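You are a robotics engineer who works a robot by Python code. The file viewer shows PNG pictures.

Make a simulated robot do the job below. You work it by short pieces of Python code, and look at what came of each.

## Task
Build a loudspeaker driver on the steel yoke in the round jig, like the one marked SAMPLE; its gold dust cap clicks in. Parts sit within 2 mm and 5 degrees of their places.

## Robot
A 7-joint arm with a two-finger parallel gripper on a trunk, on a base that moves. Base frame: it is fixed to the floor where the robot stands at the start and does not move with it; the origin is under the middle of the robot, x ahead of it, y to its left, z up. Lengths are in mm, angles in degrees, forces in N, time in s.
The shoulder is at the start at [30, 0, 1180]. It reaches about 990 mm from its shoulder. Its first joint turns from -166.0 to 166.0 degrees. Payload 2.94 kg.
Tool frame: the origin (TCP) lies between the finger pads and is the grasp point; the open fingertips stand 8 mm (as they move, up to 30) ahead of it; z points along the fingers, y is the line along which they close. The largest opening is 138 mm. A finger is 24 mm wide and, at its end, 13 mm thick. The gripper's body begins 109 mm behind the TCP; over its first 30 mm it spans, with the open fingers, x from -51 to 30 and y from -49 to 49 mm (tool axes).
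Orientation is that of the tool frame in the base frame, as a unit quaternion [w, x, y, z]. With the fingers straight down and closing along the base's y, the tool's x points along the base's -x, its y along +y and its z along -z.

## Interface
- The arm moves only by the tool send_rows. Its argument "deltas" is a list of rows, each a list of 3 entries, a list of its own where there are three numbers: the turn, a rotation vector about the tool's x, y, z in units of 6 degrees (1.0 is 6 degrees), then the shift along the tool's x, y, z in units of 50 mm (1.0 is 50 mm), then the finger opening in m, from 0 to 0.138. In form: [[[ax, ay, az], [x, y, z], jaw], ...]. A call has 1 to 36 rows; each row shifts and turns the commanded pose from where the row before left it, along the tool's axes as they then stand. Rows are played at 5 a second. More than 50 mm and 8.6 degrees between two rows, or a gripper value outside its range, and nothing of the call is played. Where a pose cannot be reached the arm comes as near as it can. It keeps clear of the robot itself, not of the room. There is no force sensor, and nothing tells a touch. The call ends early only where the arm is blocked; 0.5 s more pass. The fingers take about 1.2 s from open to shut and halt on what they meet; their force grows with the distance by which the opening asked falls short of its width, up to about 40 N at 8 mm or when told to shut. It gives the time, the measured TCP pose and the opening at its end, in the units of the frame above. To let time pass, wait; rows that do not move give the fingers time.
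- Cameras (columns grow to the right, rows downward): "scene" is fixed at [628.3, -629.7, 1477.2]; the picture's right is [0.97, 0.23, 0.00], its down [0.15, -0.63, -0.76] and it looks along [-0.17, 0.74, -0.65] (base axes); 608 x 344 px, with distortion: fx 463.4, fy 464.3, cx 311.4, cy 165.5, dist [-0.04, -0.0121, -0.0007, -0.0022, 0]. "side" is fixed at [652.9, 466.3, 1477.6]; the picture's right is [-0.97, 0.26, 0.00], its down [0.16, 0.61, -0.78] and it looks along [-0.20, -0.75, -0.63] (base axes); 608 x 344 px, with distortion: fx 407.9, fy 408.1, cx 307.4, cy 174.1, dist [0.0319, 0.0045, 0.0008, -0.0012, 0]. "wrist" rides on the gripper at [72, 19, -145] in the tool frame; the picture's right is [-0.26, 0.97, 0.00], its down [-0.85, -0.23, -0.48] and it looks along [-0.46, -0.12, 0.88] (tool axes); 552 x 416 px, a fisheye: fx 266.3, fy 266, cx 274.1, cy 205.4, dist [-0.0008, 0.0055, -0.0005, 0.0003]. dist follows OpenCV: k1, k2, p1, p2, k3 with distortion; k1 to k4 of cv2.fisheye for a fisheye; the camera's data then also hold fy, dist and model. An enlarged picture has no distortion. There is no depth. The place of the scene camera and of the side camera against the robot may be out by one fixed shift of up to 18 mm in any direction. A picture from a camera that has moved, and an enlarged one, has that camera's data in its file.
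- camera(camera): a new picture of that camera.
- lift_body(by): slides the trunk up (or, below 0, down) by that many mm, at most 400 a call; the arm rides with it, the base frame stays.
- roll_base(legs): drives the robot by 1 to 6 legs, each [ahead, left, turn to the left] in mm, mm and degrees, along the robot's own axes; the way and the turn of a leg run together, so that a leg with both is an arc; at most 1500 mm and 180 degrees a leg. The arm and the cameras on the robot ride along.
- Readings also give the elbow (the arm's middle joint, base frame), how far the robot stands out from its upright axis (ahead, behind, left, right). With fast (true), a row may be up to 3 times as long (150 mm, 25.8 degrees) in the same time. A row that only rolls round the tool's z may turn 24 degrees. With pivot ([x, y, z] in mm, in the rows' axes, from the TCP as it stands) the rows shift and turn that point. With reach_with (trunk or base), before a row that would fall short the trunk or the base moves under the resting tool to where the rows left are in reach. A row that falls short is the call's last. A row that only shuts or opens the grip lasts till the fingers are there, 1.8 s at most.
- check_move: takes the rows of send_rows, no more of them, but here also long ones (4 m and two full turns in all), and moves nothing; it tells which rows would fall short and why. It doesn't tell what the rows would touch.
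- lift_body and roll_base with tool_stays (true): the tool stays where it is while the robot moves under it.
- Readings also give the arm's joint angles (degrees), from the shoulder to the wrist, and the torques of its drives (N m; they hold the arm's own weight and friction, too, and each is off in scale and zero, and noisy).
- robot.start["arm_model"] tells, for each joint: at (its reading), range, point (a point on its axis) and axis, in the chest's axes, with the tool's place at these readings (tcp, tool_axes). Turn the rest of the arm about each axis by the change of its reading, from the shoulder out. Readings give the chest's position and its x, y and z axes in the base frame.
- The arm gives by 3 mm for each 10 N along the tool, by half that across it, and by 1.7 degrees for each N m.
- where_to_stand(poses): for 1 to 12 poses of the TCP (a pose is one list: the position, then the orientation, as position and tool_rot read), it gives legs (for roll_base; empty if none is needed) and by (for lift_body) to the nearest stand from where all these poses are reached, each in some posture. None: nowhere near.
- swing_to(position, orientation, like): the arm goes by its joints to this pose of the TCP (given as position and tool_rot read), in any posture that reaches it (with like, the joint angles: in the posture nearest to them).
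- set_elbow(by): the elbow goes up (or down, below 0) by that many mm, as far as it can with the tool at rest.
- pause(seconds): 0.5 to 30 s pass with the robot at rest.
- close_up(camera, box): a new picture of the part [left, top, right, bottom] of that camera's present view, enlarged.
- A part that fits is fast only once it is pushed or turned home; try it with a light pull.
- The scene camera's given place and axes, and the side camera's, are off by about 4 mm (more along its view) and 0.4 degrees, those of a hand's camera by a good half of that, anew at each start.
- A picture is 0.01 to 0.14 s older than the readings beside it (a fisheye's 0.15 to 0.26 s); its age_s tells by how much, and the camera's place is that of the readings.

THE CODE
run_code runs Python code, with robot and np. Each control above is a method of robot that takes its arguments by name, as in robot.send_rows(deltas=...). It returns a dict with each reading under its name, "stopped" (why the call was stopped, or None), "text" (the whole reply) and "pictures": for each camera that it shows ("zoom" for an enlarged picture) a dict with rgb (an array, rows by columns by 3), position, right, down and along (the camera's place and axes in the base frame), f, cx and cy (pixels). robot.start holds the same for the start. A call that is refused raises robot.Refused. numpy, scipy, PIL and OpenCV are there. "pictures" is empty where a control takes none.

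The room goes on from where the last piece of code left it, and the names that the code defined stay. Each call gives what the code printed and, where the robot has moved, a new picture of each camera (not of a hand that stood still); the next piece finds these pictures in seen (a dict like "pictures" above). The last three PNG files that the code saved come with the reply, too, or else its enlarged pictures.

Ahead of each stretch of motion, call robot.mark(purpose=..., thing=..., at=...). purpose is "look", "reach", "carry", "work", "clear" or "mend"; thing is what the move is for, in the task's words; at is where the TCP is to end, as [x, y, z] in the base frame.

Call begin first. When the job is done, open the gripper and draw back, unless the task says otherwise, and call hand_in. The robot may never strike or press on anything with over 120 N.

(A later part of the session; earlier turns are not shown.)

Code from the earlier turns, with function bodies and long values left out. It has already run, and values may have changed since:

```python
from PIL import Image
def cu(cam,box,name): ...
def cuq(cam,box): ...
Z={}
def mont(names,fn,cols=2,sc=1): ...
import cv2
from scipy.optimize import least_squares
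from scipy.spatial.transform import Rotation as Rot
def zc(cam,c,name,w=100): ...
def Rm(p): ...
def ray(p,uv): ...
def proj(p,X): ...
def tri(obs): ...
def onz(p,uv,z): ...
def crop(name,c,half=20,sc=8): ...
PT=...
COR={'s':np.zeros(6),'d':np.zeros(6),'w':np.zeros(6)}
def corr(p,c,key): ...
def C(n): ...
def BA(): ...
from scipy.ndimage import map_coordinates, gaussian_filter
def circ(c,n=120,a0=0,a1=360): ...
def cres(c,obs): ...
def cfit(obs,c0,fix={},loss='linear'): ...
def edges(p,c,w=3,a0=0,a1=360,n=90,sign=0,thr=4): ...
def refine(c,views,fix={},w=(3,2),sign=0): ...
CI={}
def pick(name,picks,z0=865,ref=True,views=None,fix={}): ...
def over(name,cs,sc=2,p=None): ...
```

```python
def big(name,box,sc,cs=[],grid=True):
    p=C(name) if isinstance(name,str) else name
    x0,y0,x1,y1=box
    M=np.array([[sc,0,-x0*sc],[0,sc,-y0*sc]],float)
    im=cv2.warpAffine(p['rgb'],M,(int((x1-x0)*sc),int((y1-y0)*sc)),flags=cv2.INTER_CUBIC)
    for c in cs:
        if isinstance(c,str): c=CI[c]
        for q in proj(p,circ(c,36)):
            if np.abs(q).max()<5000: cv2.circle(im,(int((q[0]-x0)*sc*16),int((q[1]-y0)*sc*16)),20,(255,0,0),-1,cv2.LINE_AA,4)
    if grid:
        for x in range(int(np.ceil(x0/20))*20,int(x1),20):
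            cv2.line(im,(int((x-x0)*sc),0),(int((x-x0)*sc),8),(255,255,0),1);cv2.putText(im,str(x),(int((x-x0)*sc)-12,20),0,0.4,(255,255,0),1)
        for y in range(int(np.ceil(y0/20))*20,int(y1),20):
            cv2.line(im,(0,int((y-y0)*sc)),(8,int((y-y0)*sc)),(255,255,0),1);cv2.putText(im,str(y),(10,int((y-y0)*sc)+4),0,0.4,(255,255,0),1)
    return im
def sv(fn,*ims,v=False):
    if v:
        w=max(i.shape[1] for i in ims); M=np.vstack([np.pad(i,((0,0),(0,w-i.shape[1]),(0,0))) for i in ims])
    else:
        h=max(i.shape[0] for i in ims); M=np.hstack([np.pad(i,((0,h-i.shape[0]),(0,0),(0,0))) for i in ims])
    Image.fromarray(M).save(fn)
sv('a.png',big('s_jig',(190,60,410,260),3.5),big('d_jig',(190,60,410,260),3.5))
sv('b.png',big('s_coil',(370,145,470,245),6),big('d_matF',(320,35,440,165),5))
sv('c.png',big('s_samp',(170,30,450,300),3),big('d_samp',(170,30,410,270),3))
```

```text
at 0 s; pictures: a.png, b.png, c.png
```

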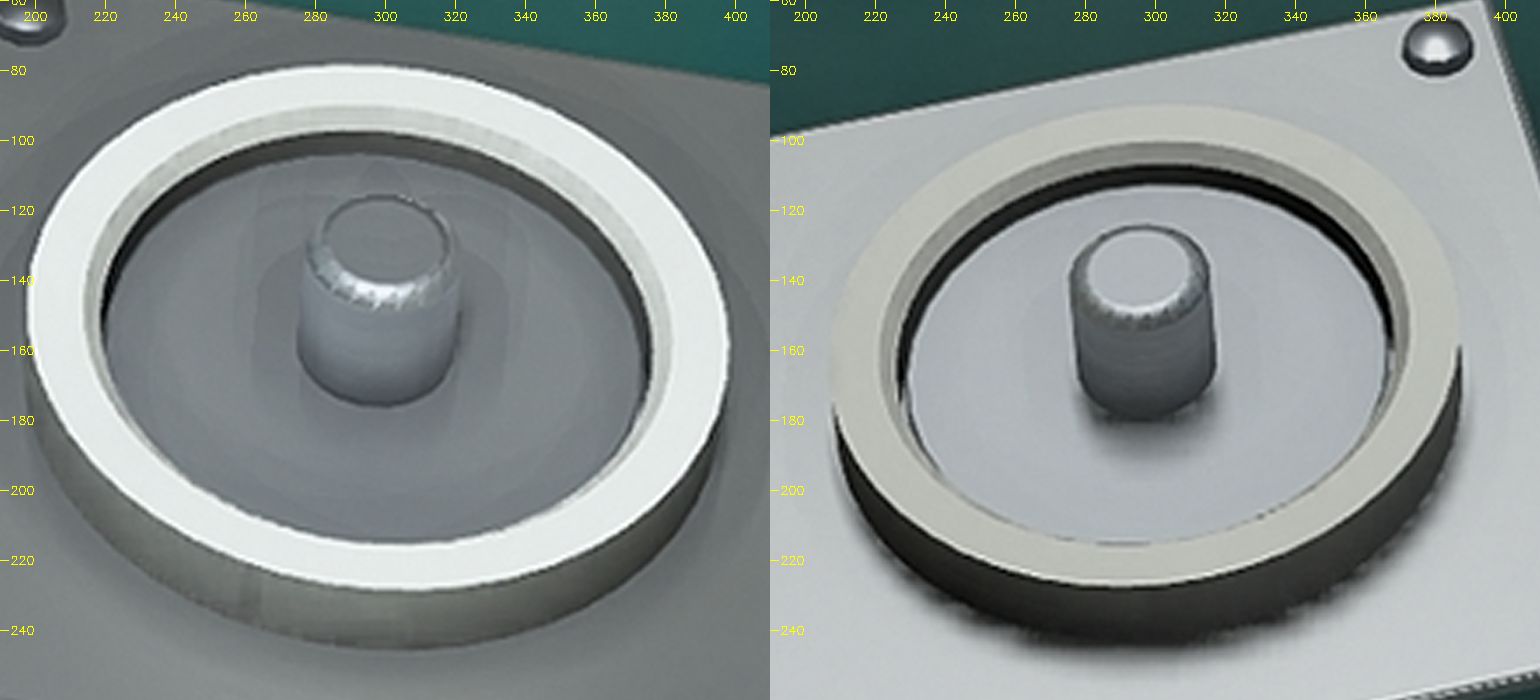

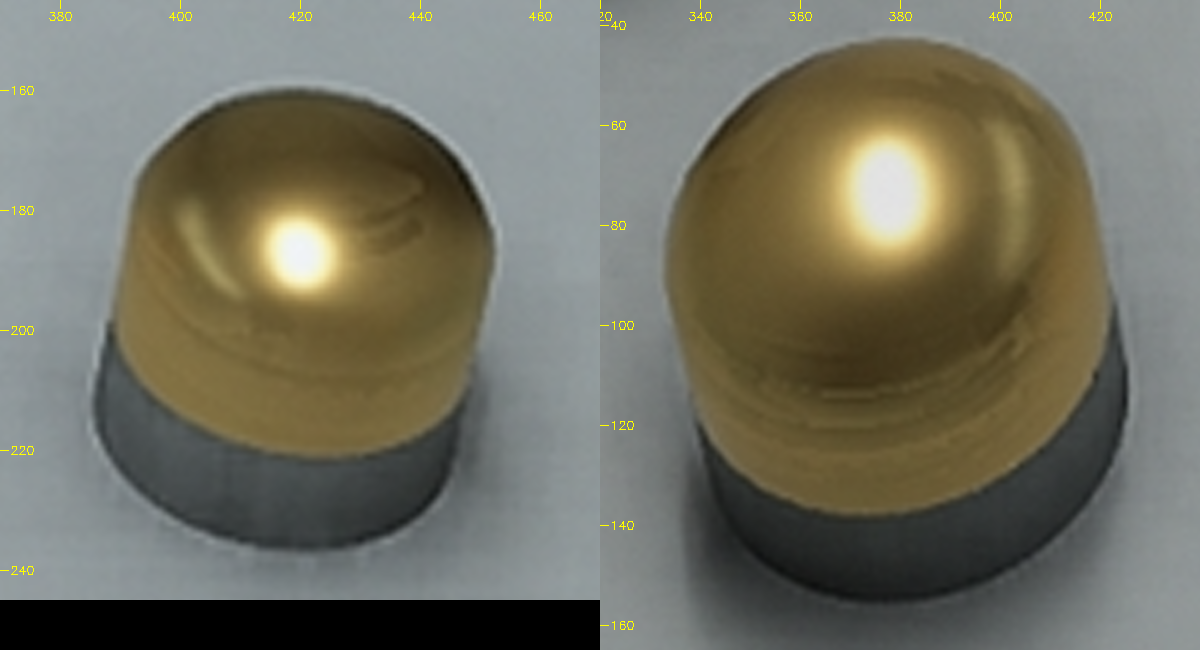

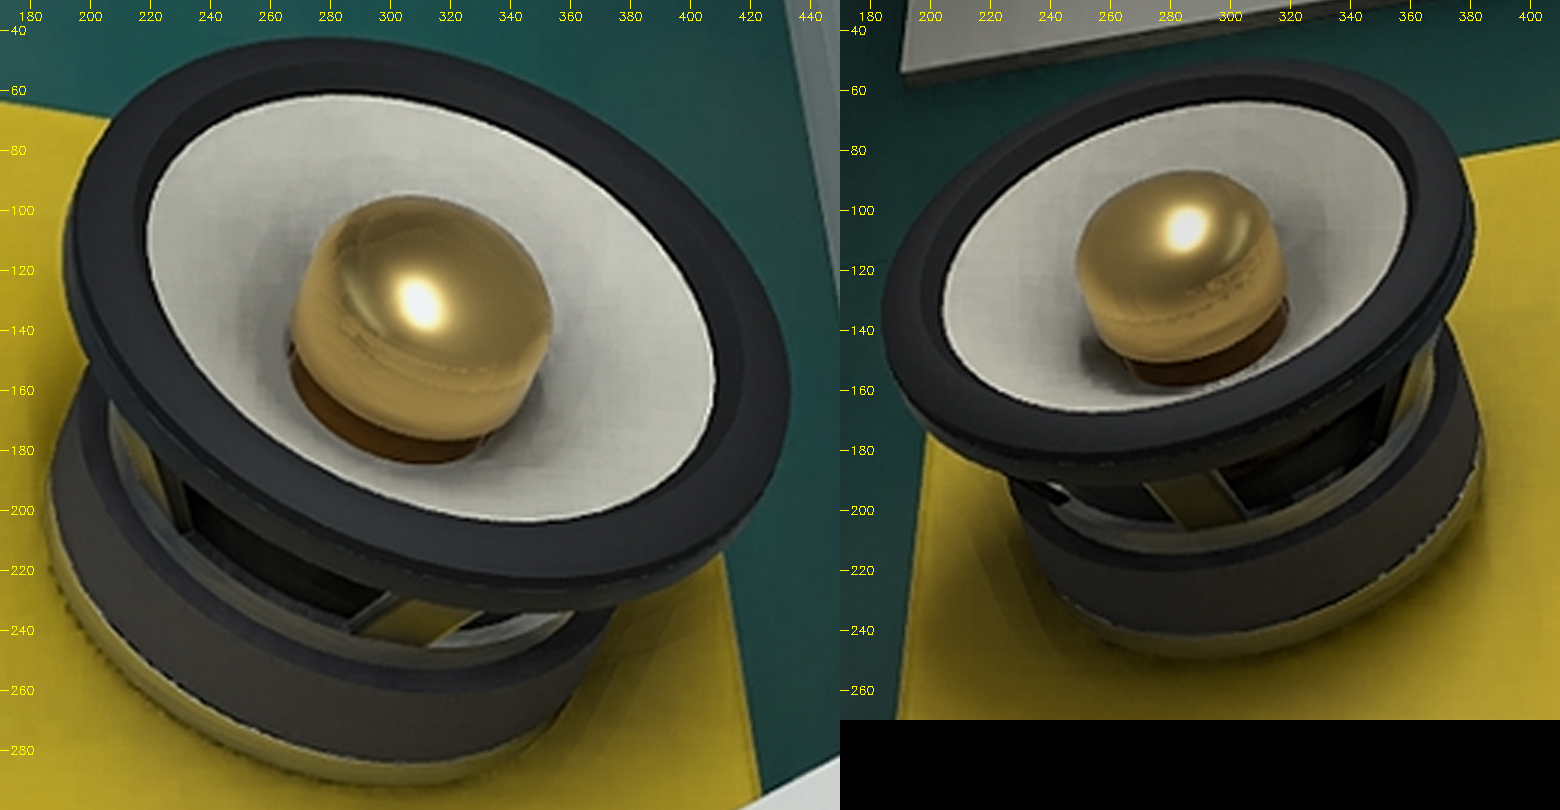

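```python
def g(pts,x0,y0,sc,ox=0): return [((u-ox)/sc+x0,v/sc+y0) for u,v in pts]
pick('pole_t',{'s_jig':g([(322,235),(382,197),(447,243),(388,284)],190,60,3.5),'d_jig':g([(1087,272),(1140,228),(1194,264),(1138,308)],190,60,3.5,770)},z0=883,ref=False)
pick('pole_b',{'s_jig':g([(298,345),(325,388),(378,406),(430,393),(456,358)],190,60,3.5),'d_jig':g([(1077,370),(1100,405),(1145,418),(1195,400),(1216,360)],190,60,3.5,770)},z0=870,ref=False)
pick('yoke',{'s_jig':g([(110,310),(200,193),(360,153),(540,205),(640,330)],190,60,3.5),'d_jig':g([(910,370),(990,238),(1150,184),(1300,222),(1383,330)],190,60,3.5,770)},z0=870,ref=False)
pick('jig_i',{'s_jig':g([(84,300),(370,105),(672,350),(400,544)],190,60,3.5),'d_jig':g([(880,360),(1150,142),(1410,340),(1140,543)],190,60,3.5,770)},z0=874,ref=False)
pick('jig_b',{'s_jig':g([(50,470),(200,598),(400,649),(600,598),(710,470)],190,60,3.5),'d_jig':g([(850,500),(960,598),(1140,640),(1340,580),(1445,450)],190,60,3.5,770)},z0=867,ref=False)
pick('cap_b',{'s_coil':g([(118,345),(180,412),(320,457),(420,435),(462,395)],370,145,6),'d_matF':g([(705,425),(760,490),(870,515),(1020,460),(1105,355)],320,35,5,600)},z0=863,ref=False)
pick('stand_b',{'s_coil':g([(95,410),(160,505),(300,549),(410,515),(455,450)],370,145,6),'d_matF':g([(718,510),(780,575),(890,602),(1050,535),(1126,410)],320,35,5,600)},z0=857,ref=False)
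S=lambda pts:g(pts,170,30,3); D=lambda pts:g(pts,170,30,3,840)
pick('S_w',{'s_samp':S([(147,230),(340,95),(714,380),(530,521)]),'d_samp':D([(943,315),(1260,102),(1407,210),(1090,411)])},z0=960)
pick('S_o',{'s_samp':S([(74,220),(320,38),(790,390),(550,580)]),'d_samp':D([(883,320),(1260,59),(1470,210),(1080,453)])},z0=960,ref=False)
pick('S_magb',{'s_samp':S([(52,490),(130,650),(260,735),(400,763),(520,735)]),'d_samp':D([(1050,580),(1120,625),(1200,634),(1380,575),(1478,450)])},z0=930,ref=False)
pick('S_magt',{'s_samp':S([(80,430),(150,570),(280,660),(420,692),(560,660)]),'d_samp':D([(1020,500),(1100,560),(1200,571),(1370,510),(1455,400)])},z0=940,ref=False)
pick('S_yb',{'s_samp':S([(45,520),(120,665),(260,760),(400,787),(510,758)]),'d_samp':D([(1080,630),(1130,652),(1200,657),(1380,600),(1484,470)])},z0=930,ref=False)
pick('S_capb',{'s_samp':S([(295,340),(350,410),(440,440),(510,418)]),'d_samp':D([(1095,330),(1150,361),(1220,350),(1280,300)])},z0=955,ref=False)
pick('S_fb',{'s_samp':S([(292,375),(340,435),(420,463),(480,443)]),'d_samp':D([(1130,375),(1180,385),(1240,372),(1287,320)])},z0=950,ref=False)
pick('stud1',{'s_matL':[(323,188),(346,167),(369,189),(346,204)],'d_bask':[(488,146),(504,133),(521,146),(504,158)]},z0=861,ref=False)
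print(onz(C('s_coil'),(135,167),861),onz(C('d_cone'),(254,160),861))
```

```text
pole_t pick [588.3 -61.6 884.    5. ] ref [588.33 -61.59 883.96   4.96] dia 9.9 0.29
pole_b pick [588.6 -61.6 870.9   6.5] ref [588.59 -61.56 870.95   6.5 ] dia 13.0 0.16
yoke pick [588.6 -61.5 870.8  22.1] ref [588.56 -61.53 870.8   22.12] dia 44.2 0.37
jig_i pick [588.4 -61.6 874.4  24.4] ref [588.44 -61.61 874.37  24.35] dia 48.7 0.1
jig_b pick [588.6 -61.5 867.   29. ] ref [588.6  -61.54 866.98  29.02] dia 58.0 0.78
cap_b pick [683.2  53.9 864.    9.5] ref [683.2   53.92 864.02   9.5 ] dia 19.0 0.25
stand_b pick [683.3  54.  857.2   9.5] ref [683.31  53.97 857.24   9.49] dia 19.0 0.37
S_w pick [ 819.1 -131.2  942.3   22.5] ref [ 819.09 -131.18  942.32   22.42] dia 44.8 0.28
S_o pick [ 818.9 -131.2  942.6   28.5] ref [ 818.86 -131.22  942.61   28.46] dia 56.9 0.3
S_magb pick [ 819.1 -131.3  909.3   22.3] ref [ 819.09 -131.27  909.33   22.33] dia 44.7 0.52
S_magt pick [ 818.9 -131.1  918.6   22.1] ref [ 818.89 -131.1   918.64   22.14] dia 44.3 0.22
S_yb pick [ 819.4 -131.   906.2   22.5] ref [ 819.43 -131.03  906.19   22.46] dia 44.9 0.54
S_capb pick [ 819.2 -131.2  936.2    9.5] ref [ 819.21 -131.15  936.24    9.48] dia 19.0 0.26
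S_fb pick [ 819.1 -131.   931.5    8.3] ref [ 819.11 -130.98  931.51    8.33] dia 16.7 0.3
stud1 pick [ 593.9 -179.7  860.2    6. ] ref [ 593.91 -179.65  860.19    6.02] dia 12.0 0.73
[592.77102109  52.15864113 861.        ] [698.52724264 -40.83086738 861.        ]
at 0 s; pictures: none, as the robot has not moved
```

```python
def Rq(q): return Rot.from_quat([q[1],q[2],q[3],q[0]])
def Ryaw(a): return Rot.from_euler('z',a,degrees=True)*Rot.from_matrix(np.diag([-1.,1,-1]))
CMD={'p':np.array(robot.start['position'],float),'R':Rq(robot.start['tool_rot']),'w':0.138}
def mkrows(poses,st=None):
    st=st or CMD; p,R=st['p'].copy(),st['R']; rows=[]
    for P,Rn,w in poses:
        d=R.inv().apply(np.array(P)-p); a=(R.inv()*Rn).as_rotvec(degrees=True)
        rows.append([[float(v) for v in a/6],[float(v) for v in d/50],float(w)]); p,R=np.array(P,float),Rn
    return rows
def path(wps,R=None,w=None,v=42,n=None,rad=25,rfrac=(0,0.85),wfrac=(0,0.8),st=None,ease=True):
    """smooth path through waypoints (corners rounded), turning and changing the opening on the way"""
    st=st or CMD; R=R if R is not None else st['R']; w=st['w'] if w is None else w
    P=[st['p']]+[np.array(x,float) for x in wps]; pts=[P[0]]
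    for i in range(1,len(P)-1):
        a,b=P[i-1]-P[i],P[i+1]-P[i]; la,lb=np.linalg.norm(a),np.linalg.norm(b)
        A=P[i]+a/la*min(rad,la*0.5);B=P[i]+b/lb*min(rad,lb*0.5)
        for t in np.linspace(0,1,12): pts.append((1-t)**2*A+2*t*(1-t)*P[i]+t*t*B)
    pts.append(P[-1]); pts=np.array(pts); s=np.r_[0,np.cumsum(np.linalg.norm(np.diff(pts,axis=0),axis=1)+1e-9)]
    rv=(st['R'].inv()*R).as_rotvec(degrees=True); ang=np.linalg.norm(rv)
    N=n or 1
    while True:
        t=np.arange(1,N+1)/N; u=(0.35*t+0.65*(3*t*t-2*t**3)) if ease else t
        fr=np.clip((t-rfrac[0])/(rfrac[1]-rfrac[0]),0,1); fw=np.clip((t-wfrac[0])/(wfrac[1]-wfrac[0]),0,1)
        if n or (np.diff(np.r_[0,u]).max()*s[-1]<=v and np.diff(np.r_[0,fr]).max()*ang<=8.3): break
        N+=1
    if abs(w-st['w'])/N<0.0035: # no small steps of the opening
        k=max(1,int(abs(w-st['w'])/0.004)); fw=np.ceil(fw*k-1e-9)/k
    return [(np.array([np.interp(x*s[-1],s,pts[:,k]) for k in range(3)]),st['R']*Rot.from_rotvec(rv*a,degrees=True),st['w']+(w-st['w'])*b) for x,a,b in zip(u,fr,fw)]
LOG=[]
def go(poses):
    r=robot.send_rows(deltas=mkrows(poses)); CMD['p'],CMD['R'],CMD['w']=np.array(poses[-1][0],float),poses[-1][1],poses[-1][2]
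    global LAST; LAST=r; LOG.append((dict(CMD),{k:v for k,v in r.items() if k!='pictures'}))
    e=(Rq(r['tool_rot'])*CMD['R'].inv()).as_rotvec(degrees=True)
    print('rows',len(poses),'stopped',r['stopped'],'cmd',CMD['p'].round(2),'pos',r['position'],'err',(r['position']-CMD['p']).round(2),'rot err',e.round(2),'w',r['width'],'t',r['clock'])
    print('  J',r['joint angles'],'T',r['joint torques'],'chest',r['chest position'])
    return r
P0=robot.start['pictures']; cs,cd,cw=[corr(P0[k],COR[j],j) for k,j in(('scene','s'),('side','d'),('wrist','w'))]
print('poster low corner',tri([(cd,(208,191)),(cw,(297,257))]),'top corner',tri([(cd,(104,95)),(cs,(590,249))]))
print('sample block',tri([(C('s_samp'),(124,57)),(C('w_samp'),(355,190))]))
ps=path([[698,2,1010],[698.3,2.1,935]],Ryaw(-90),0.062,rad=70)
print(len(ps)); print(robot.check_move(deltas=mkrows(ps))['text'])
ps2=ps+[([698.3,2.1,888],Ryaw(-90),0.06),([588,-61,940],Ryaw(-90),0.06),([680,-167,900],Ryaw(-90),0.06),([608,58,900],Ryaw(-90),0.06),([683,54,895],Ryaw(-90),0.06)]
print(robot.check_move(deltas=mkrows(ps2))['text'])
```

```text
poster low corner (array([ 687.8, -267.1,  863.8]), [1.2, 1.2]) top corner (array([ 834.1, -272.5, 1127.5]), [0.3, 0.3])
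sample block (array([784.5, -81.3, 904.1]), [0.3, 0.3])
17
every row is in reach
every row is in reach
at 0 s; pictures: scene, wrist, side
```

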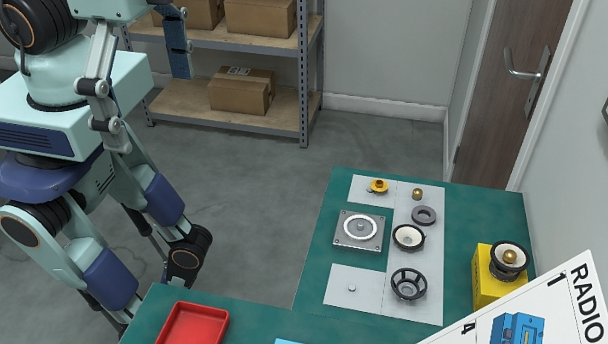

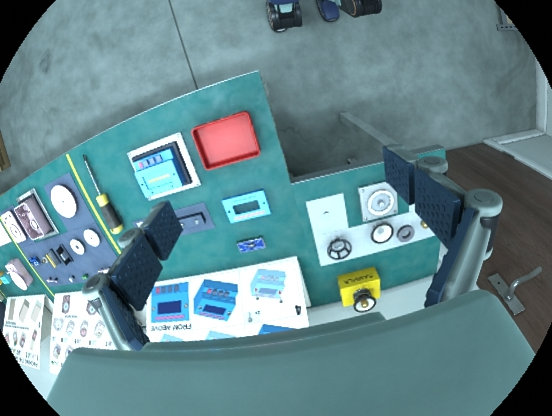

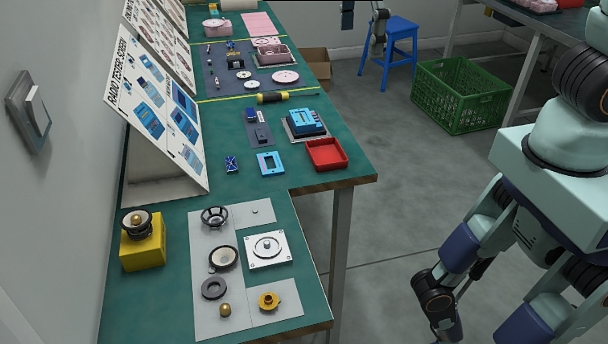

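```python
robot.mark(purpose='reach',thing='magnet ring',at=[698.3,2.1,889])
ps=path([[690,-3,1020],[698.3,2.1,918]],Ryaw(-90),0.060,rad=80)
r=go(ps)
```

```text
rows 17 stopped None cmd [698.3   2.1 918. ] pos [701.2, 2.0, 919.6] err [ 2.9 -0.1  1.6] rot err [ 0.32  0.16 -0.32] w 59.8 t 4.0
  J [-9.8, 66.2, -24.1, 50.2, 24.1, 67.6, 80.2] T [0.29, -24.87, -2.97, -7.2, 0.03, -0.02, 0.02] chest [-0.6, -0.2, 1179.9]
at 4 s; pictures: scene, wrist, side
```

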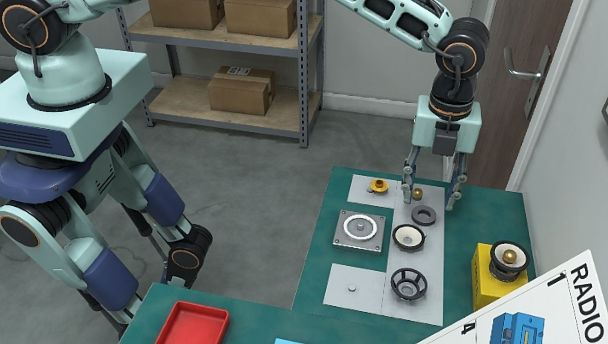

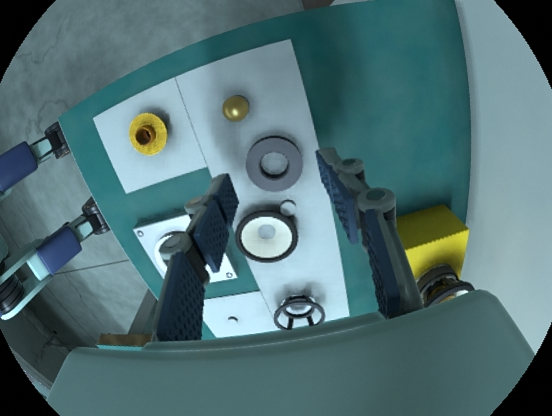

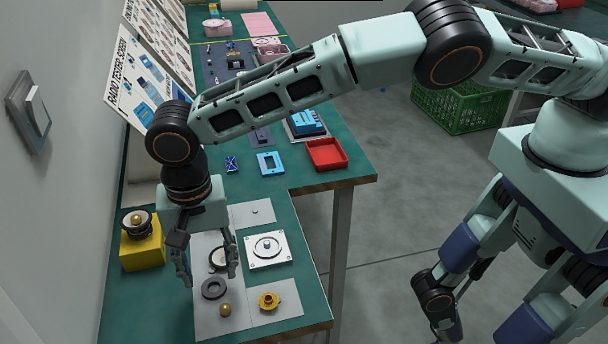

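```python
r=robot.camera(camera='wrist'); print(r['text']); Z['w_full1']=r['pictures']['wrist']
zc('scene',(428,200),'s_t1');zc('side',(207,275),'d_t1')
zc('wrist',(274,163),'w1_mag',92);zc('wrist',(266,236),'w1_cone',92);zc('wrist',(148,134),'w1_coil',92);zc('wrist',(236,107),'w1_cap',92)
zc('wrist',(165,245),'w1_jig',92);zc('wrist',(299,312),'w1_bask',92);zc('wrist',(275,190),'w1_tips',180)
sv('a.png',big('s_t1',(100,0,500,346),2),big('d_t1',(100,0,500,346),2))
mont(['w1_mag','w1_cone','w1_coil','w1_cap','w1_jig','w1_bask'],'b.png',cols=3)
sv('c.png',big('w1_tips',(0,0,552,552),2))
```

```text
taken
at 4 s; pictures: a.png, b.png, c.png
```

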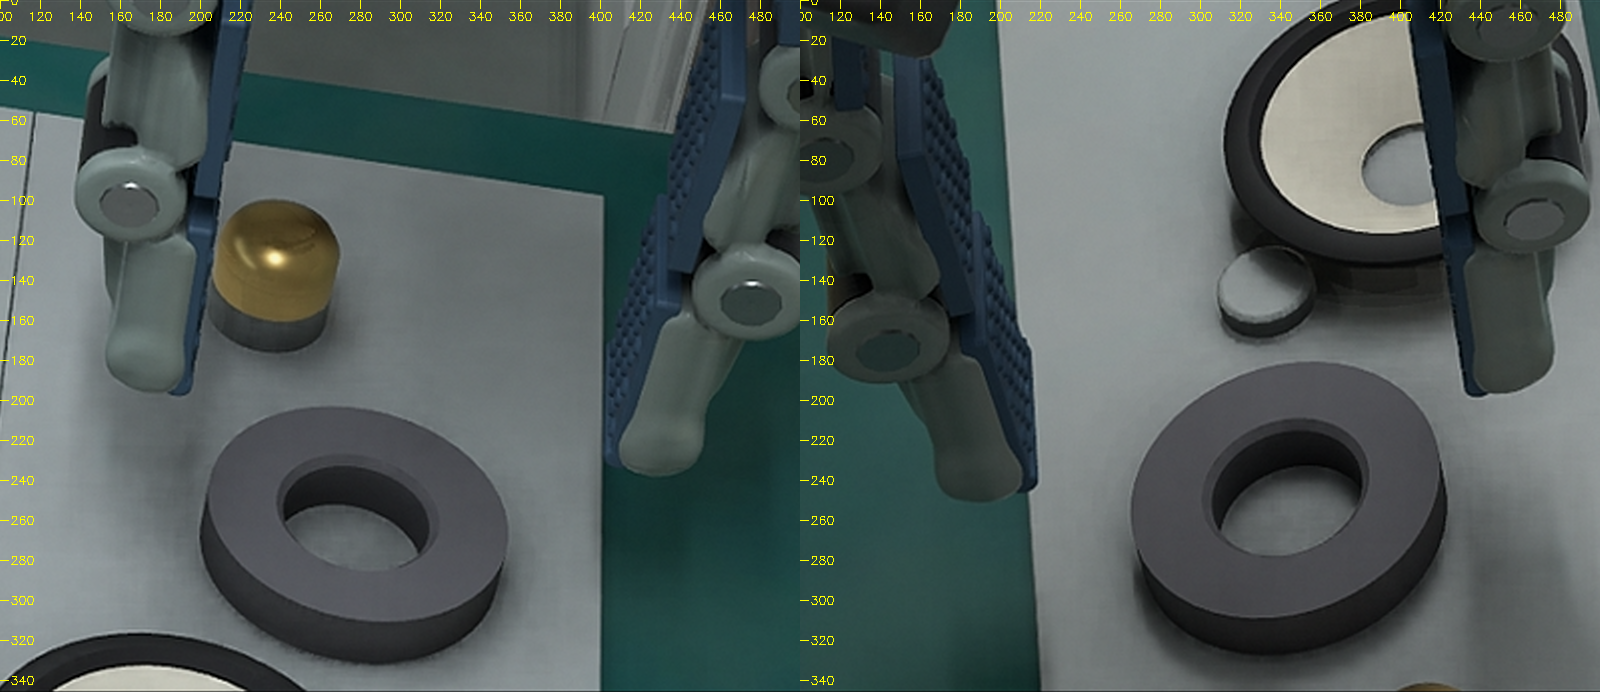

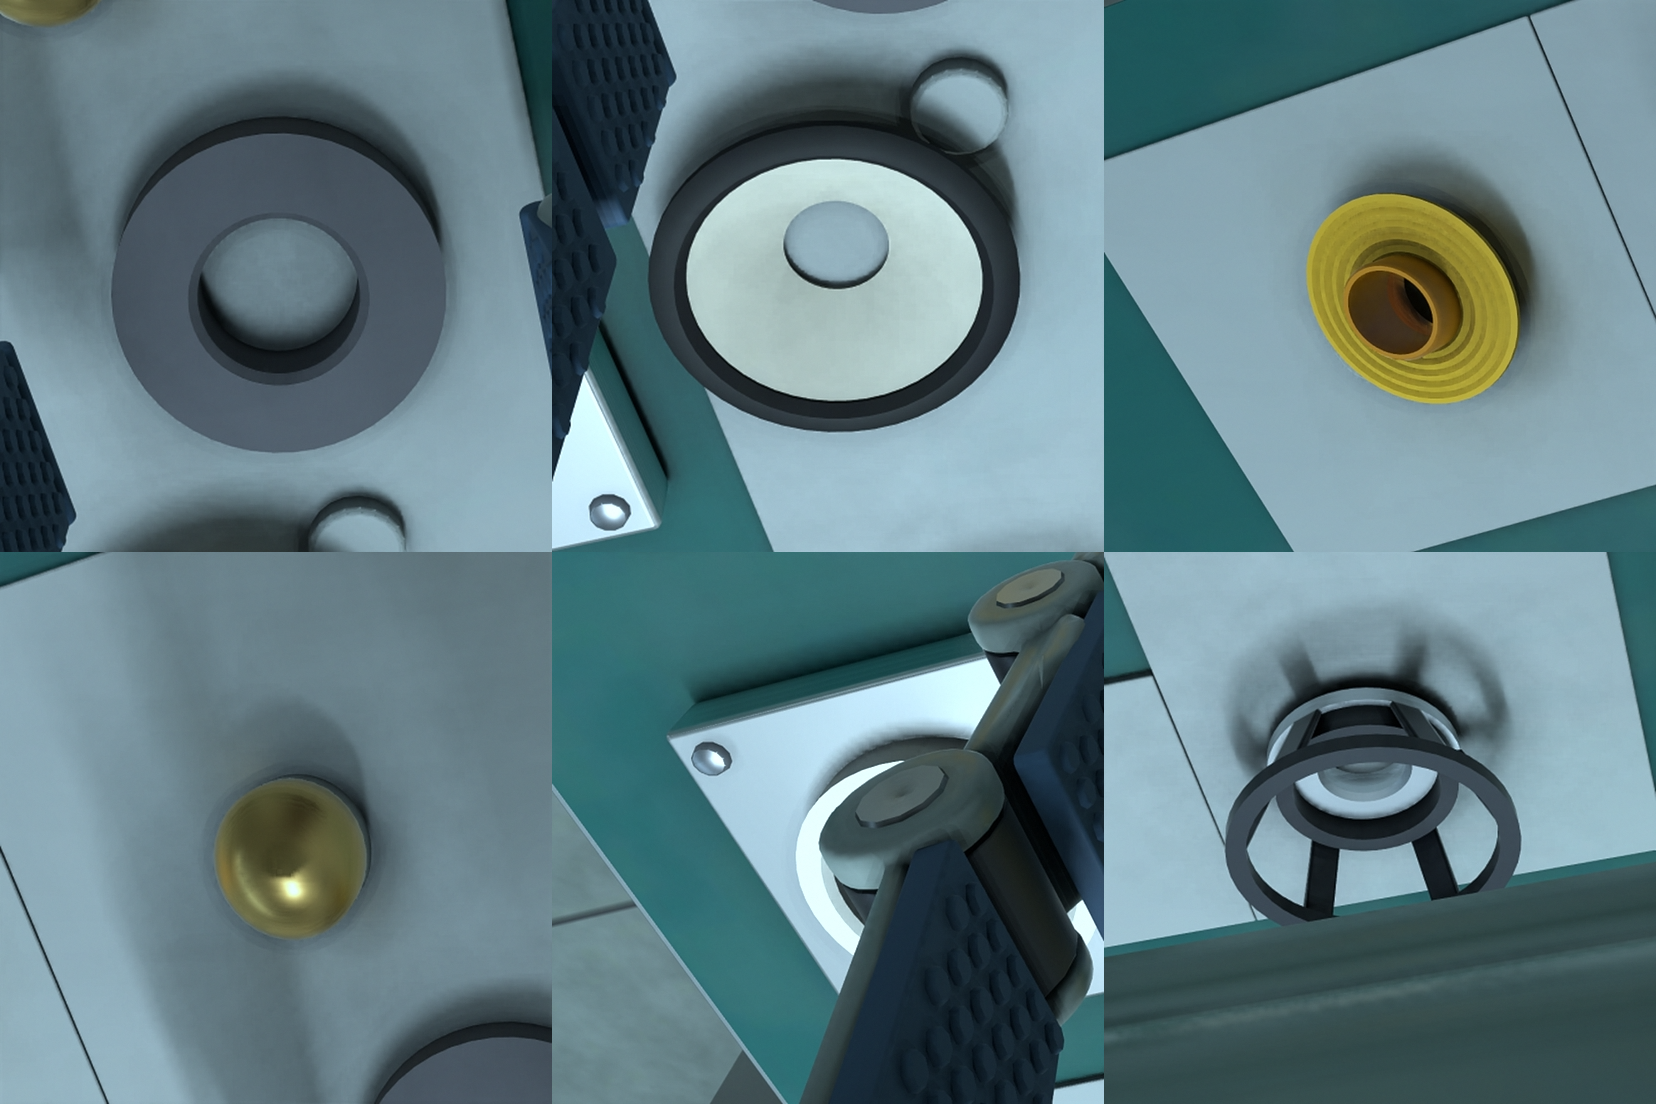

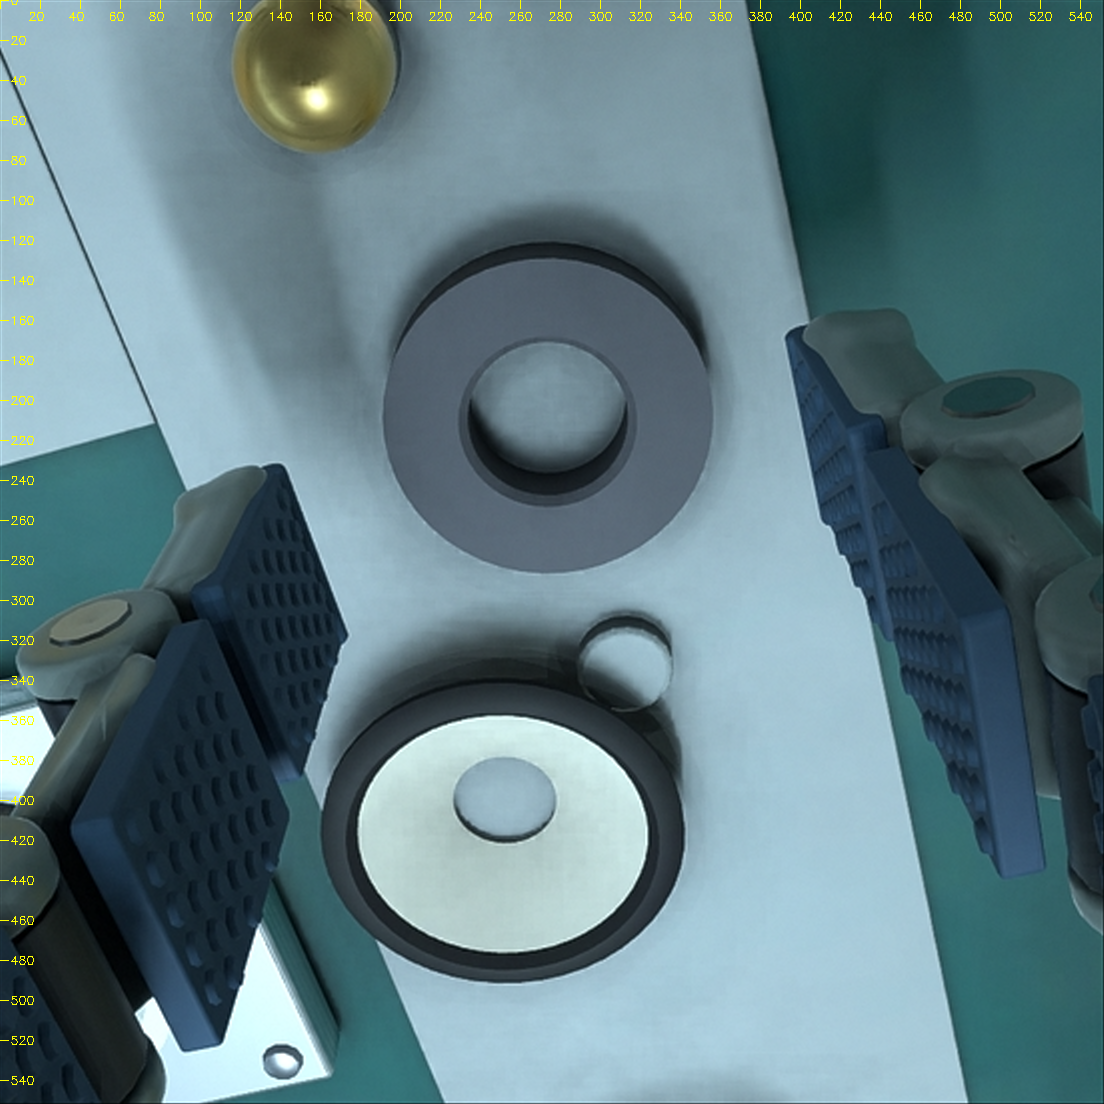

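```python
CI['bask_i']=np.array([680.17,-167.4,882.0,24.5])
def resect(items,pts=[],c0=None,ws=(12,5,2.5),prior=(20,2)):
    c=COR['w'].copy() if c0 is None else np.array(c0,float); ci=c.copy()
    for w in ws:
        E=[]
        for n,cn,*ar in items:
            cc=CI[cn] if isinstance(cn,str) else cn
            e=edges(corr(Z[n],c,'w'),cc,w,*(ar or (0,360)),n=48)
            if len(e): E.append((n,cc,e))
        def f(x):
            r=[cres(cc,[(corr(Z[n],x,'w'),e)]) for n,cc,e in E]
            r+=[3*(proj(corr(Z[n],x,'w'),X)[0]-uv) for n,X,uv in pts]
            r+=[(x-ci)[:3]/prior[0],(x-ci)[3:]/prior[1]]
            return np.concatenate(r)
        s=least_squares(f,c,loss='cauchy',f_scale=max(w/4,0.7)); c=s.x
    print('resect',c.round(2),'med',np.median(np.abs(s.fun)).round(2))
    return c
print(proj(C('w1_mag'),CI['mag_o'][:3]),proj(C('w1_cone'),CI['cone_w'][:3]),proj(C('w1_coil'),CI['spid'][:3]))
pts=[('w1_mag',CI['mag_o'][:3],(279,293)),('w1_cone',CI['cone_w'][:3],(283,280)),('w1_coil',CI['spid'][:3],(309,299)),('w1_jig',[553.3,-26.5,867.9],(159,207)),('w1_cone',[623.6,-96.7,867.8],(57,512))]
c0=least_squares(lambda x:np.concatenate([proj(corr(Z[n],x,'w'),X)[0]-uv for n,X,uv in pts]+[x[:3]/2,x[3:]/0.2]),np.zeros(6)).x; print(c0)
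cw1=resect([('w1_mag','mag_o'),('w1_mag','mag_i'),('w1_cone','cone_w'),('w1_cone','cone_h'),('w1_coil','spid'),('w1_bask','bask_i',0,180)],pts[3:],c0,ws=(6,3,2))
W=lambda n,c=None: corr(Z[n],cw1 if c is None else c,'w')
print('cam given',Z['w1_mag']['position'],'found',W('w1_mag')['position'].round(2))
sv('a.png',*[big(W(n),(100,100,460,460),1.5,CI,False) for n in('w1_mag','w1_cone','w1_coil')])
wt=W('w1_tips')
print('-x,+y',tri([(wt,(141,232.5)),(C('d_t1'),(433,197))]))
print('-x,-y',tri([(wt,(173.5,318)),(C('s_t1'),(195,197))]))
print('+x,+y',tri([(wt,(393.5,165.5)),(C('d_t1'),(218.5,245)),(C('s_t1'),(404.5,175))]))
print('+x,-y',tri([(wt,(412,262)),(C('d_t1'),(215.5,172.5)),(C('s_t1'),(403,231))]))
```

```text
[[248.80010601 310.08068287]] [[254.99821328 291.41928287]] [[288.71733771 309.03898173]]
[-4.22158169  2.89047901  1.41156102 -0.3455225   0.06138802 -0.28125502]
resect [-4.26  1.21  1.1  -0.11  0.01 -0.09] med 0.13
cam given [ 721.9   70.4 1064.5] found [ 717.38   70.   1064.12]
-x,+y (array([669.7,  15.8, 896.7]), [0.0, 0.0])
-x,-y (array([669.5,  -8.2, 895.8]), [0.1, 0.1])
+x,+y (array([730.2,  15.4, 895.5]), [0.1, 0.1, 0.2])
+x,-y (array([729.8,  -9.2, 896.3]), [0.4, 0.4, 0.2])
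at 4 s; pictures: a.png
```

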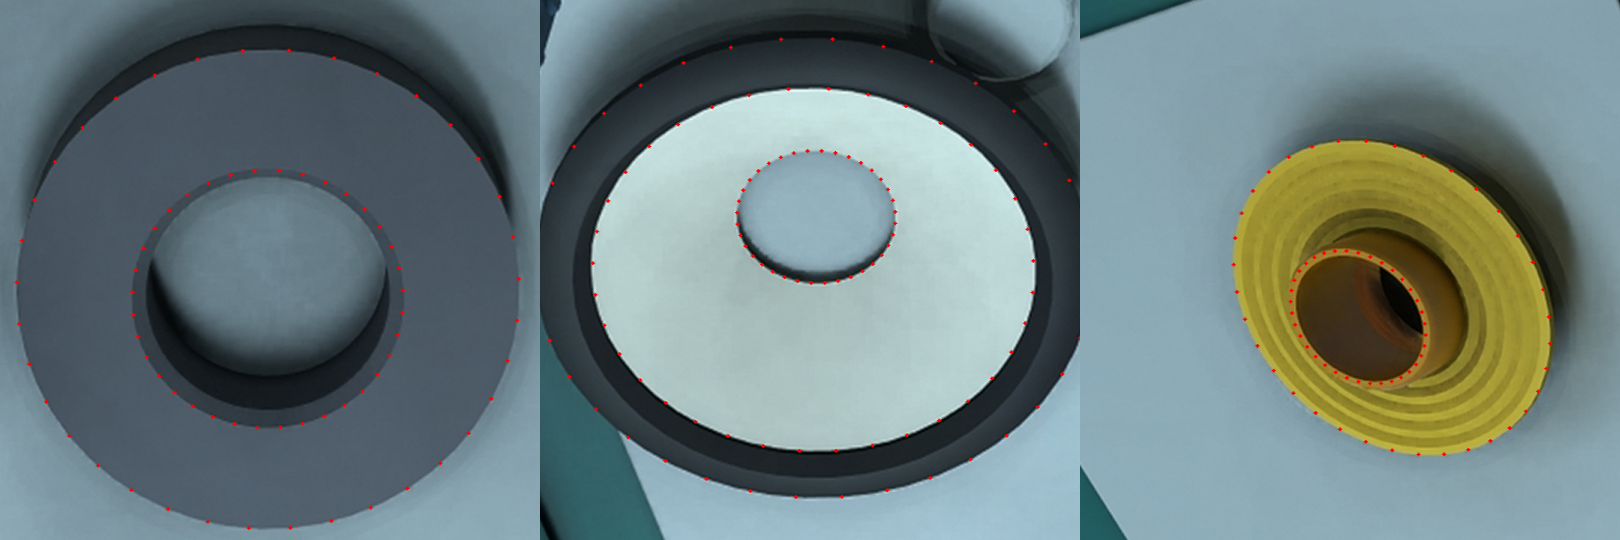

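```python
print({k:v for k,v in r.items() if k!='pictures'})
print({k:{a:b for a,b in v.items() if a!='rgb'} for k,v in LAST['pictures'].items()})
print({a:b for a,b in seen['wrist'].items() if a!='rgb'})
print(LAST['text'])
p0=robot.start['pictures']['wrist']; R0=Rq(robot.start['tool_rot'])
camT=R0.inv().apply(p0['position']-np.array(robot.start['position'])); camR=Rm(p0)@R0.as_matrix()
print(camT,camR)
def tcp_from(p):
    R=Rot.from_matrix(Rm(p).T@camR); return np.array(p['position'])-R.apply(camT),R
for p in (Z['w1_mag'],W('w1_mag')):
    t,R=tcp_from(p); print(t,(R*CMD['R'].inv()).as_rotvec(degrees=True))
```

```text
{'stopped': None, 'text': 'taken', 'taken': ''}
{}
{'position': array([ 721.9,   70.4, 1064.5]), 'right': array([ 0.9642, -0.2653, -0.0033]), 'down': array([-0.2322, -0.8498,  0.4733]), 'along': array([-0.1283, -0.4556, -0.8808]), 'f': 266.3, 'cx': 274.1, 'cy': 205.4, 'fy': 266.0, 'dist': array([-0.0008,  0.0055, -0.0005,  0.0003]), 'model': 'fisheye', 'age_s': 0.187}
clock: 4.0
position: [701.2, 2.0, 919.6]
tool_rot: [-0.003, 0.709, 0.705, 0.001]
width: 59.8
joint angles: [-9.8, 66.2, -24.1, 50.2, 24.1, 67.6, 80.2]
joint torques: [0.29, -24.87, -2.97, -7.2, 0.03, -0.02, 0.02]
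elbow: [367.2, 46.9, 1295.3]
joints allow a turn about the tool's z of: [100.0, -280.0]
trunk travel left (down, up): [-400.0, 54.0]
robot x, y, heading: [-0.1, 0.4, -0.1]
stands out: [754.0, 283.0, 283.0, 283.0]
chest position: [-0.6, -0.2, 1179.9]
chest axes: [[1.0, 0.0, 0.0001], [0.0, 1.0, 0.0], [-0.0001, 0.0, 1.0]]
[  69.76066044   19.73956066 -147.7       ] [[-2.64729272e-01  9.64372471e-01 -6.00000000e-04]
 [-8.47935504e-01 -2.33096336e-01 -4.76100000e-01]
 [-4.59349881e-01 -1.25518950e-01  8.79300000e-01]]
[701.69241818   1.26287278 916.57028264] [ 0.23724202  0.16593875 -0.03293597]
[697.22623721   1.15245117 916.04812725] [ 0.33727588  0.10418593 -0.11634073]
at 4 s; pictures: none, as the robot has not moved
```

```python
r=go(path([[696.8,0.8,885.8]],w=0.052,v=14))
def shots(tag,X,ws=100,ww=120):
    X=np.array(X,float)
    for k,c,cam in(('s',cs,'scene'),('d',cd,'side')):
        u=proj(c,X)[0]; h=ws*344/608/2; u[1]=min(u[1],343.9-h); zc(cam,u,k+'_'+tag,ws)
    Z['wf_'+tag]=robot.camera(camera='wrist')['pictures']['wrist']
    u=proj(corr(Z['wf_'+tag],cw1,'w'),X)[0]; zc('wrist',u,'w_'+tag,ww)
    t,R=tcp_from(Z['wf_'+tag]); print('tcp now',t.round(2),'minus cmd',(t-CMD['p']).round(2),(R*CMD['R'].inv()).as_rotvec(degrees=True).round(2))
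def show(tag,cs_=[],cw=None,box=(140,20,470,330)):
    sv('a.png',big('s_'+tag,box,2.5,cs_),big('d_'+tag,box,2.5,cs_))
    sv('b.png',big(W('w_'+tag,cw),(0,0,552,552),2,cs_))
shots('m1',[698.3,2.1,867],ww=150); show('m1')
```

```text
rows 3 stopped None cmd [6.968e+02 8.000e-01 8.858e+02] pos [698.4, -0.6, 886.3] err [ 1.6 -1.4  0.5] rot err [ 0.32  0.16 -0.32] w 51.5 t 5.1
  J [-9.7, 68.4, -23.4, 51.4, 24.5, 64.2, 79.7] T [0.45, -24.75, -3.34, -7.54, -0.06, 0.18, 0.13] chest [-0.5, -0.2, 1179.9]
tcp now [698.55   1.05 884.27] minus cmd [ 1.75  0.25 -1.53] [ 0.21  0.07 -0.2 ]
at 5 s; pictures: scene, wrist, side, a.png, b.png
```

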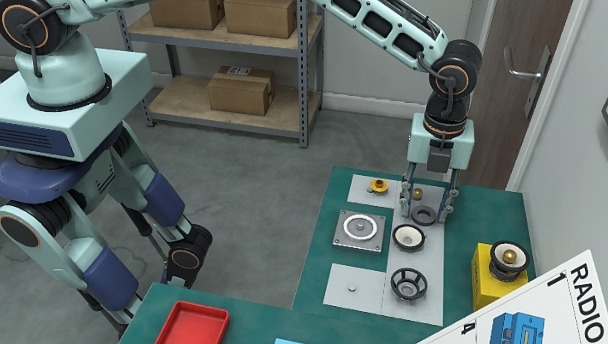

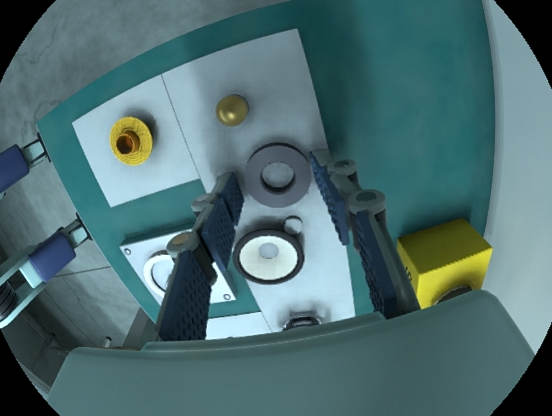

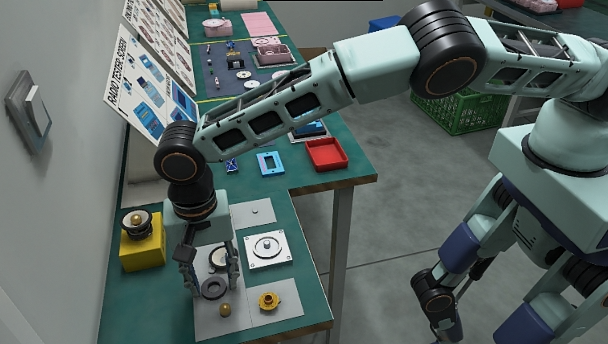

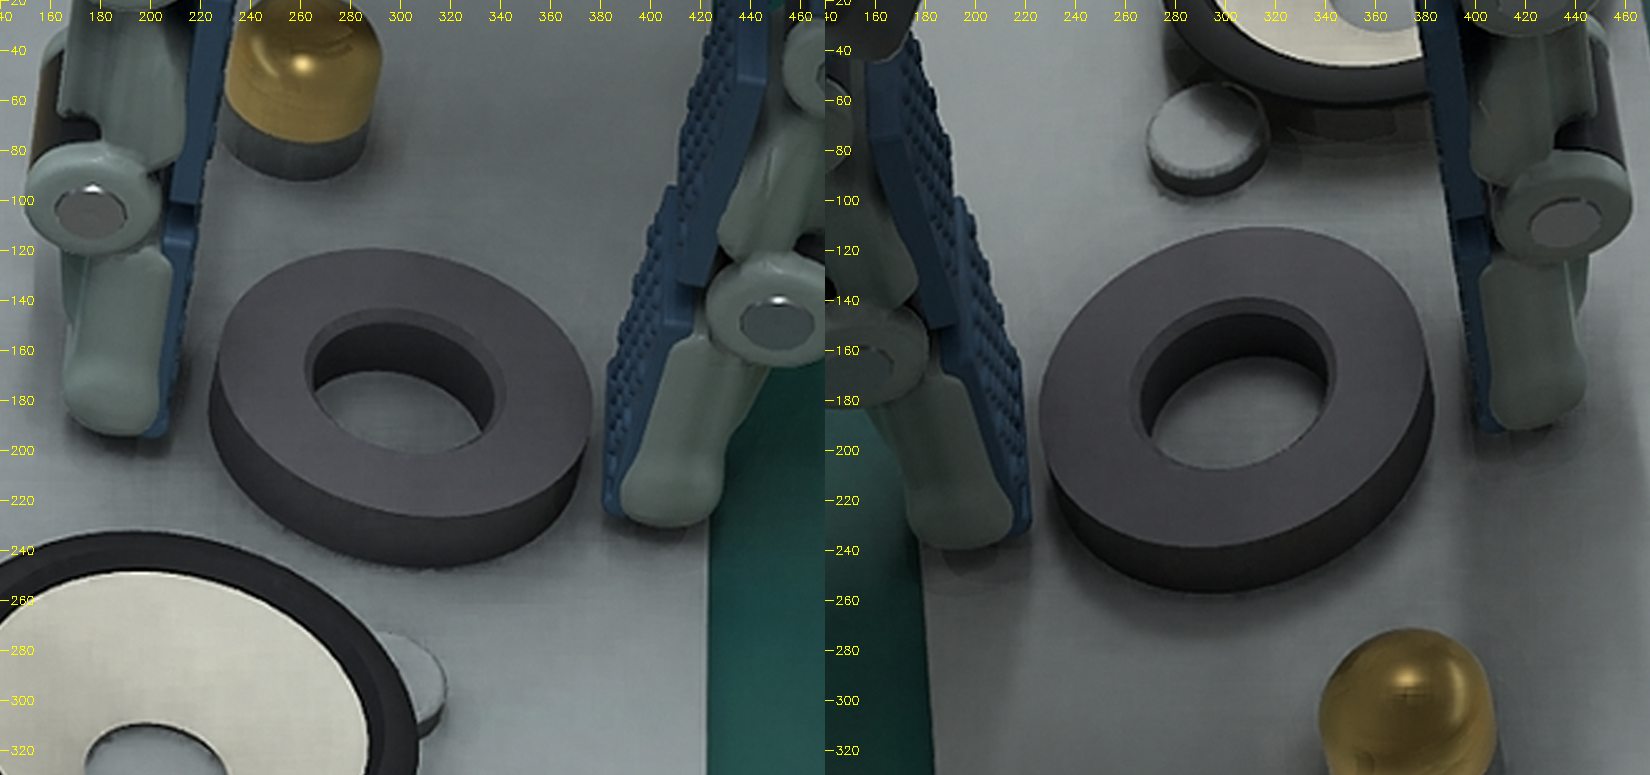

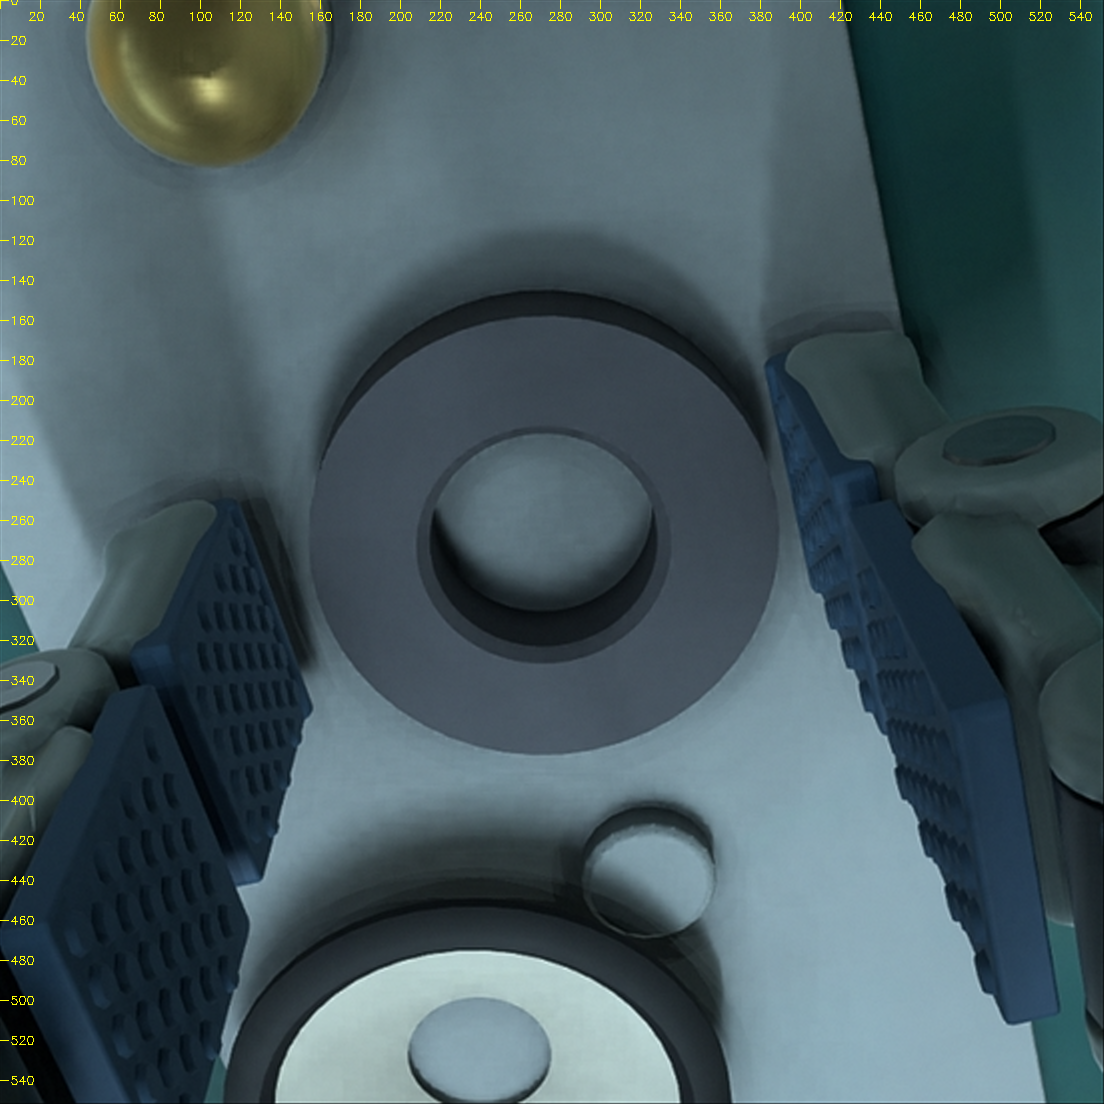

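```python
cwA=W('w1_mag'); RA=Rot.from_rotvec([0.25,0.12,-0.2],degrees=True)*Ryaw(-90); tipA=np.array([699.8,3.4,896.0])
camT2=RA.inv().apply(cwA['position']-tipA); camR2=Rm(cwA)@RA.as_matrix()   # camera against the tip centre (opening 60)
OFF={'p':np.array([1.5,1.3,-22.0]),'r':np.array([0.25,0.12,-0.2])}
def guess_c(p):
    R=Rot.from_rotvec(OFF['r'],degrees=True)*CMD['R']; pos=CMD['p']+OFF['p']+R.apply(camT2); Rc=camR2@R.as_matrix().T
    return np.r_[Rm(p)@(pos-p['position']),Rot.from_matrix(Rc@Rm(p).T).as_rotvec(degrees=True)]
CW={}; HAND={}
def hand(tag,c):
    q=corr(Z['wf_'+tag],c,'w'); R=Rot.from_matrix(Rm(q).T@camR2); t=q['position']-R.apply(camT2)
    e=(R*CMD['R'].inv()).as_rotvec(degrees=True); CW[tag]=c; HAND[tag]=(t,R); OFF['p']=t-CMD['p']; OFF['r']=e
    print('tip60 centre',t.round(2),'minus cmd',OFF['p'].round(2),'rot',e.round(2))
def loc(tag,feats,ws=(14,6,2.5),wz=130,c=None):
    pf=Z['wf_'+tag]; c=guess_c(pf) if c is None else c; items=[]
    for cn,*ar in feats:
        cc=CI[cn]; n='w_%s_%s'%(tag,cn)
        if n not in Z:
            u=proj(corr(pf,c,'w'),cc[:3])[0]; u[0]=np.clip(u[0],wz/2,552-wz/2); u[1]=np.clip(u[1],wz*0.38,416-wz*0.38); zc('wrist',u,n,wz)
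        items.append((n,cn,*ar))
    c=resect(items,[],c,ws=ws,prior=(3,0.2)); hand(tag,c)
    ims=[cv2.resize(big(W(n,c),(0,0,552,552),1,[f[0] for f in feats],False),(552,552)) for n,*_ in items[:3]]
    sv('c.png',*ims); return c
c=loc('m1',[('mag_o',),('cone_w',),('spid',),('cone_h',)])
wt=W('w_m1',c)
print('-x,+y',tri([(wt,(117.5,250)),(C('d_m1'),(402.5,192))]))
print('-x,-y',tri([(wt,(156,354)),(C('s_m1'),(206,194))]))
print('+x,+y',tri([(wt,(383,180)),(C('d_m1'),(222.5,233))]))
print('+x,-y',tri([(wt,(405,293)),(C('s_m1'),(381.5,225))]))
```

```text
resect [-3.8   2.68  2.18 -0.1  -0.03  0.1 ] med 0.1
tip60 centre [696.72   1.28 863.45] minus cmd [ -0.08   0.48 -22.35] rot [ 0.23  0.07 -0.18]
-x,+y (array([670.7,  13.6, 863.3]), [0.2, 0.2])
-x,-y (array([670.5, -10.1, 863.2]), [0.0, 0.0])
+x,+y (array([723.1,  12.8, 861.5]), [0.1, 0.1])
+x,-y (array([722.7, -10.6, 862.6]), [0.3, 0.3])
at 5 s; pictures: c.png
```

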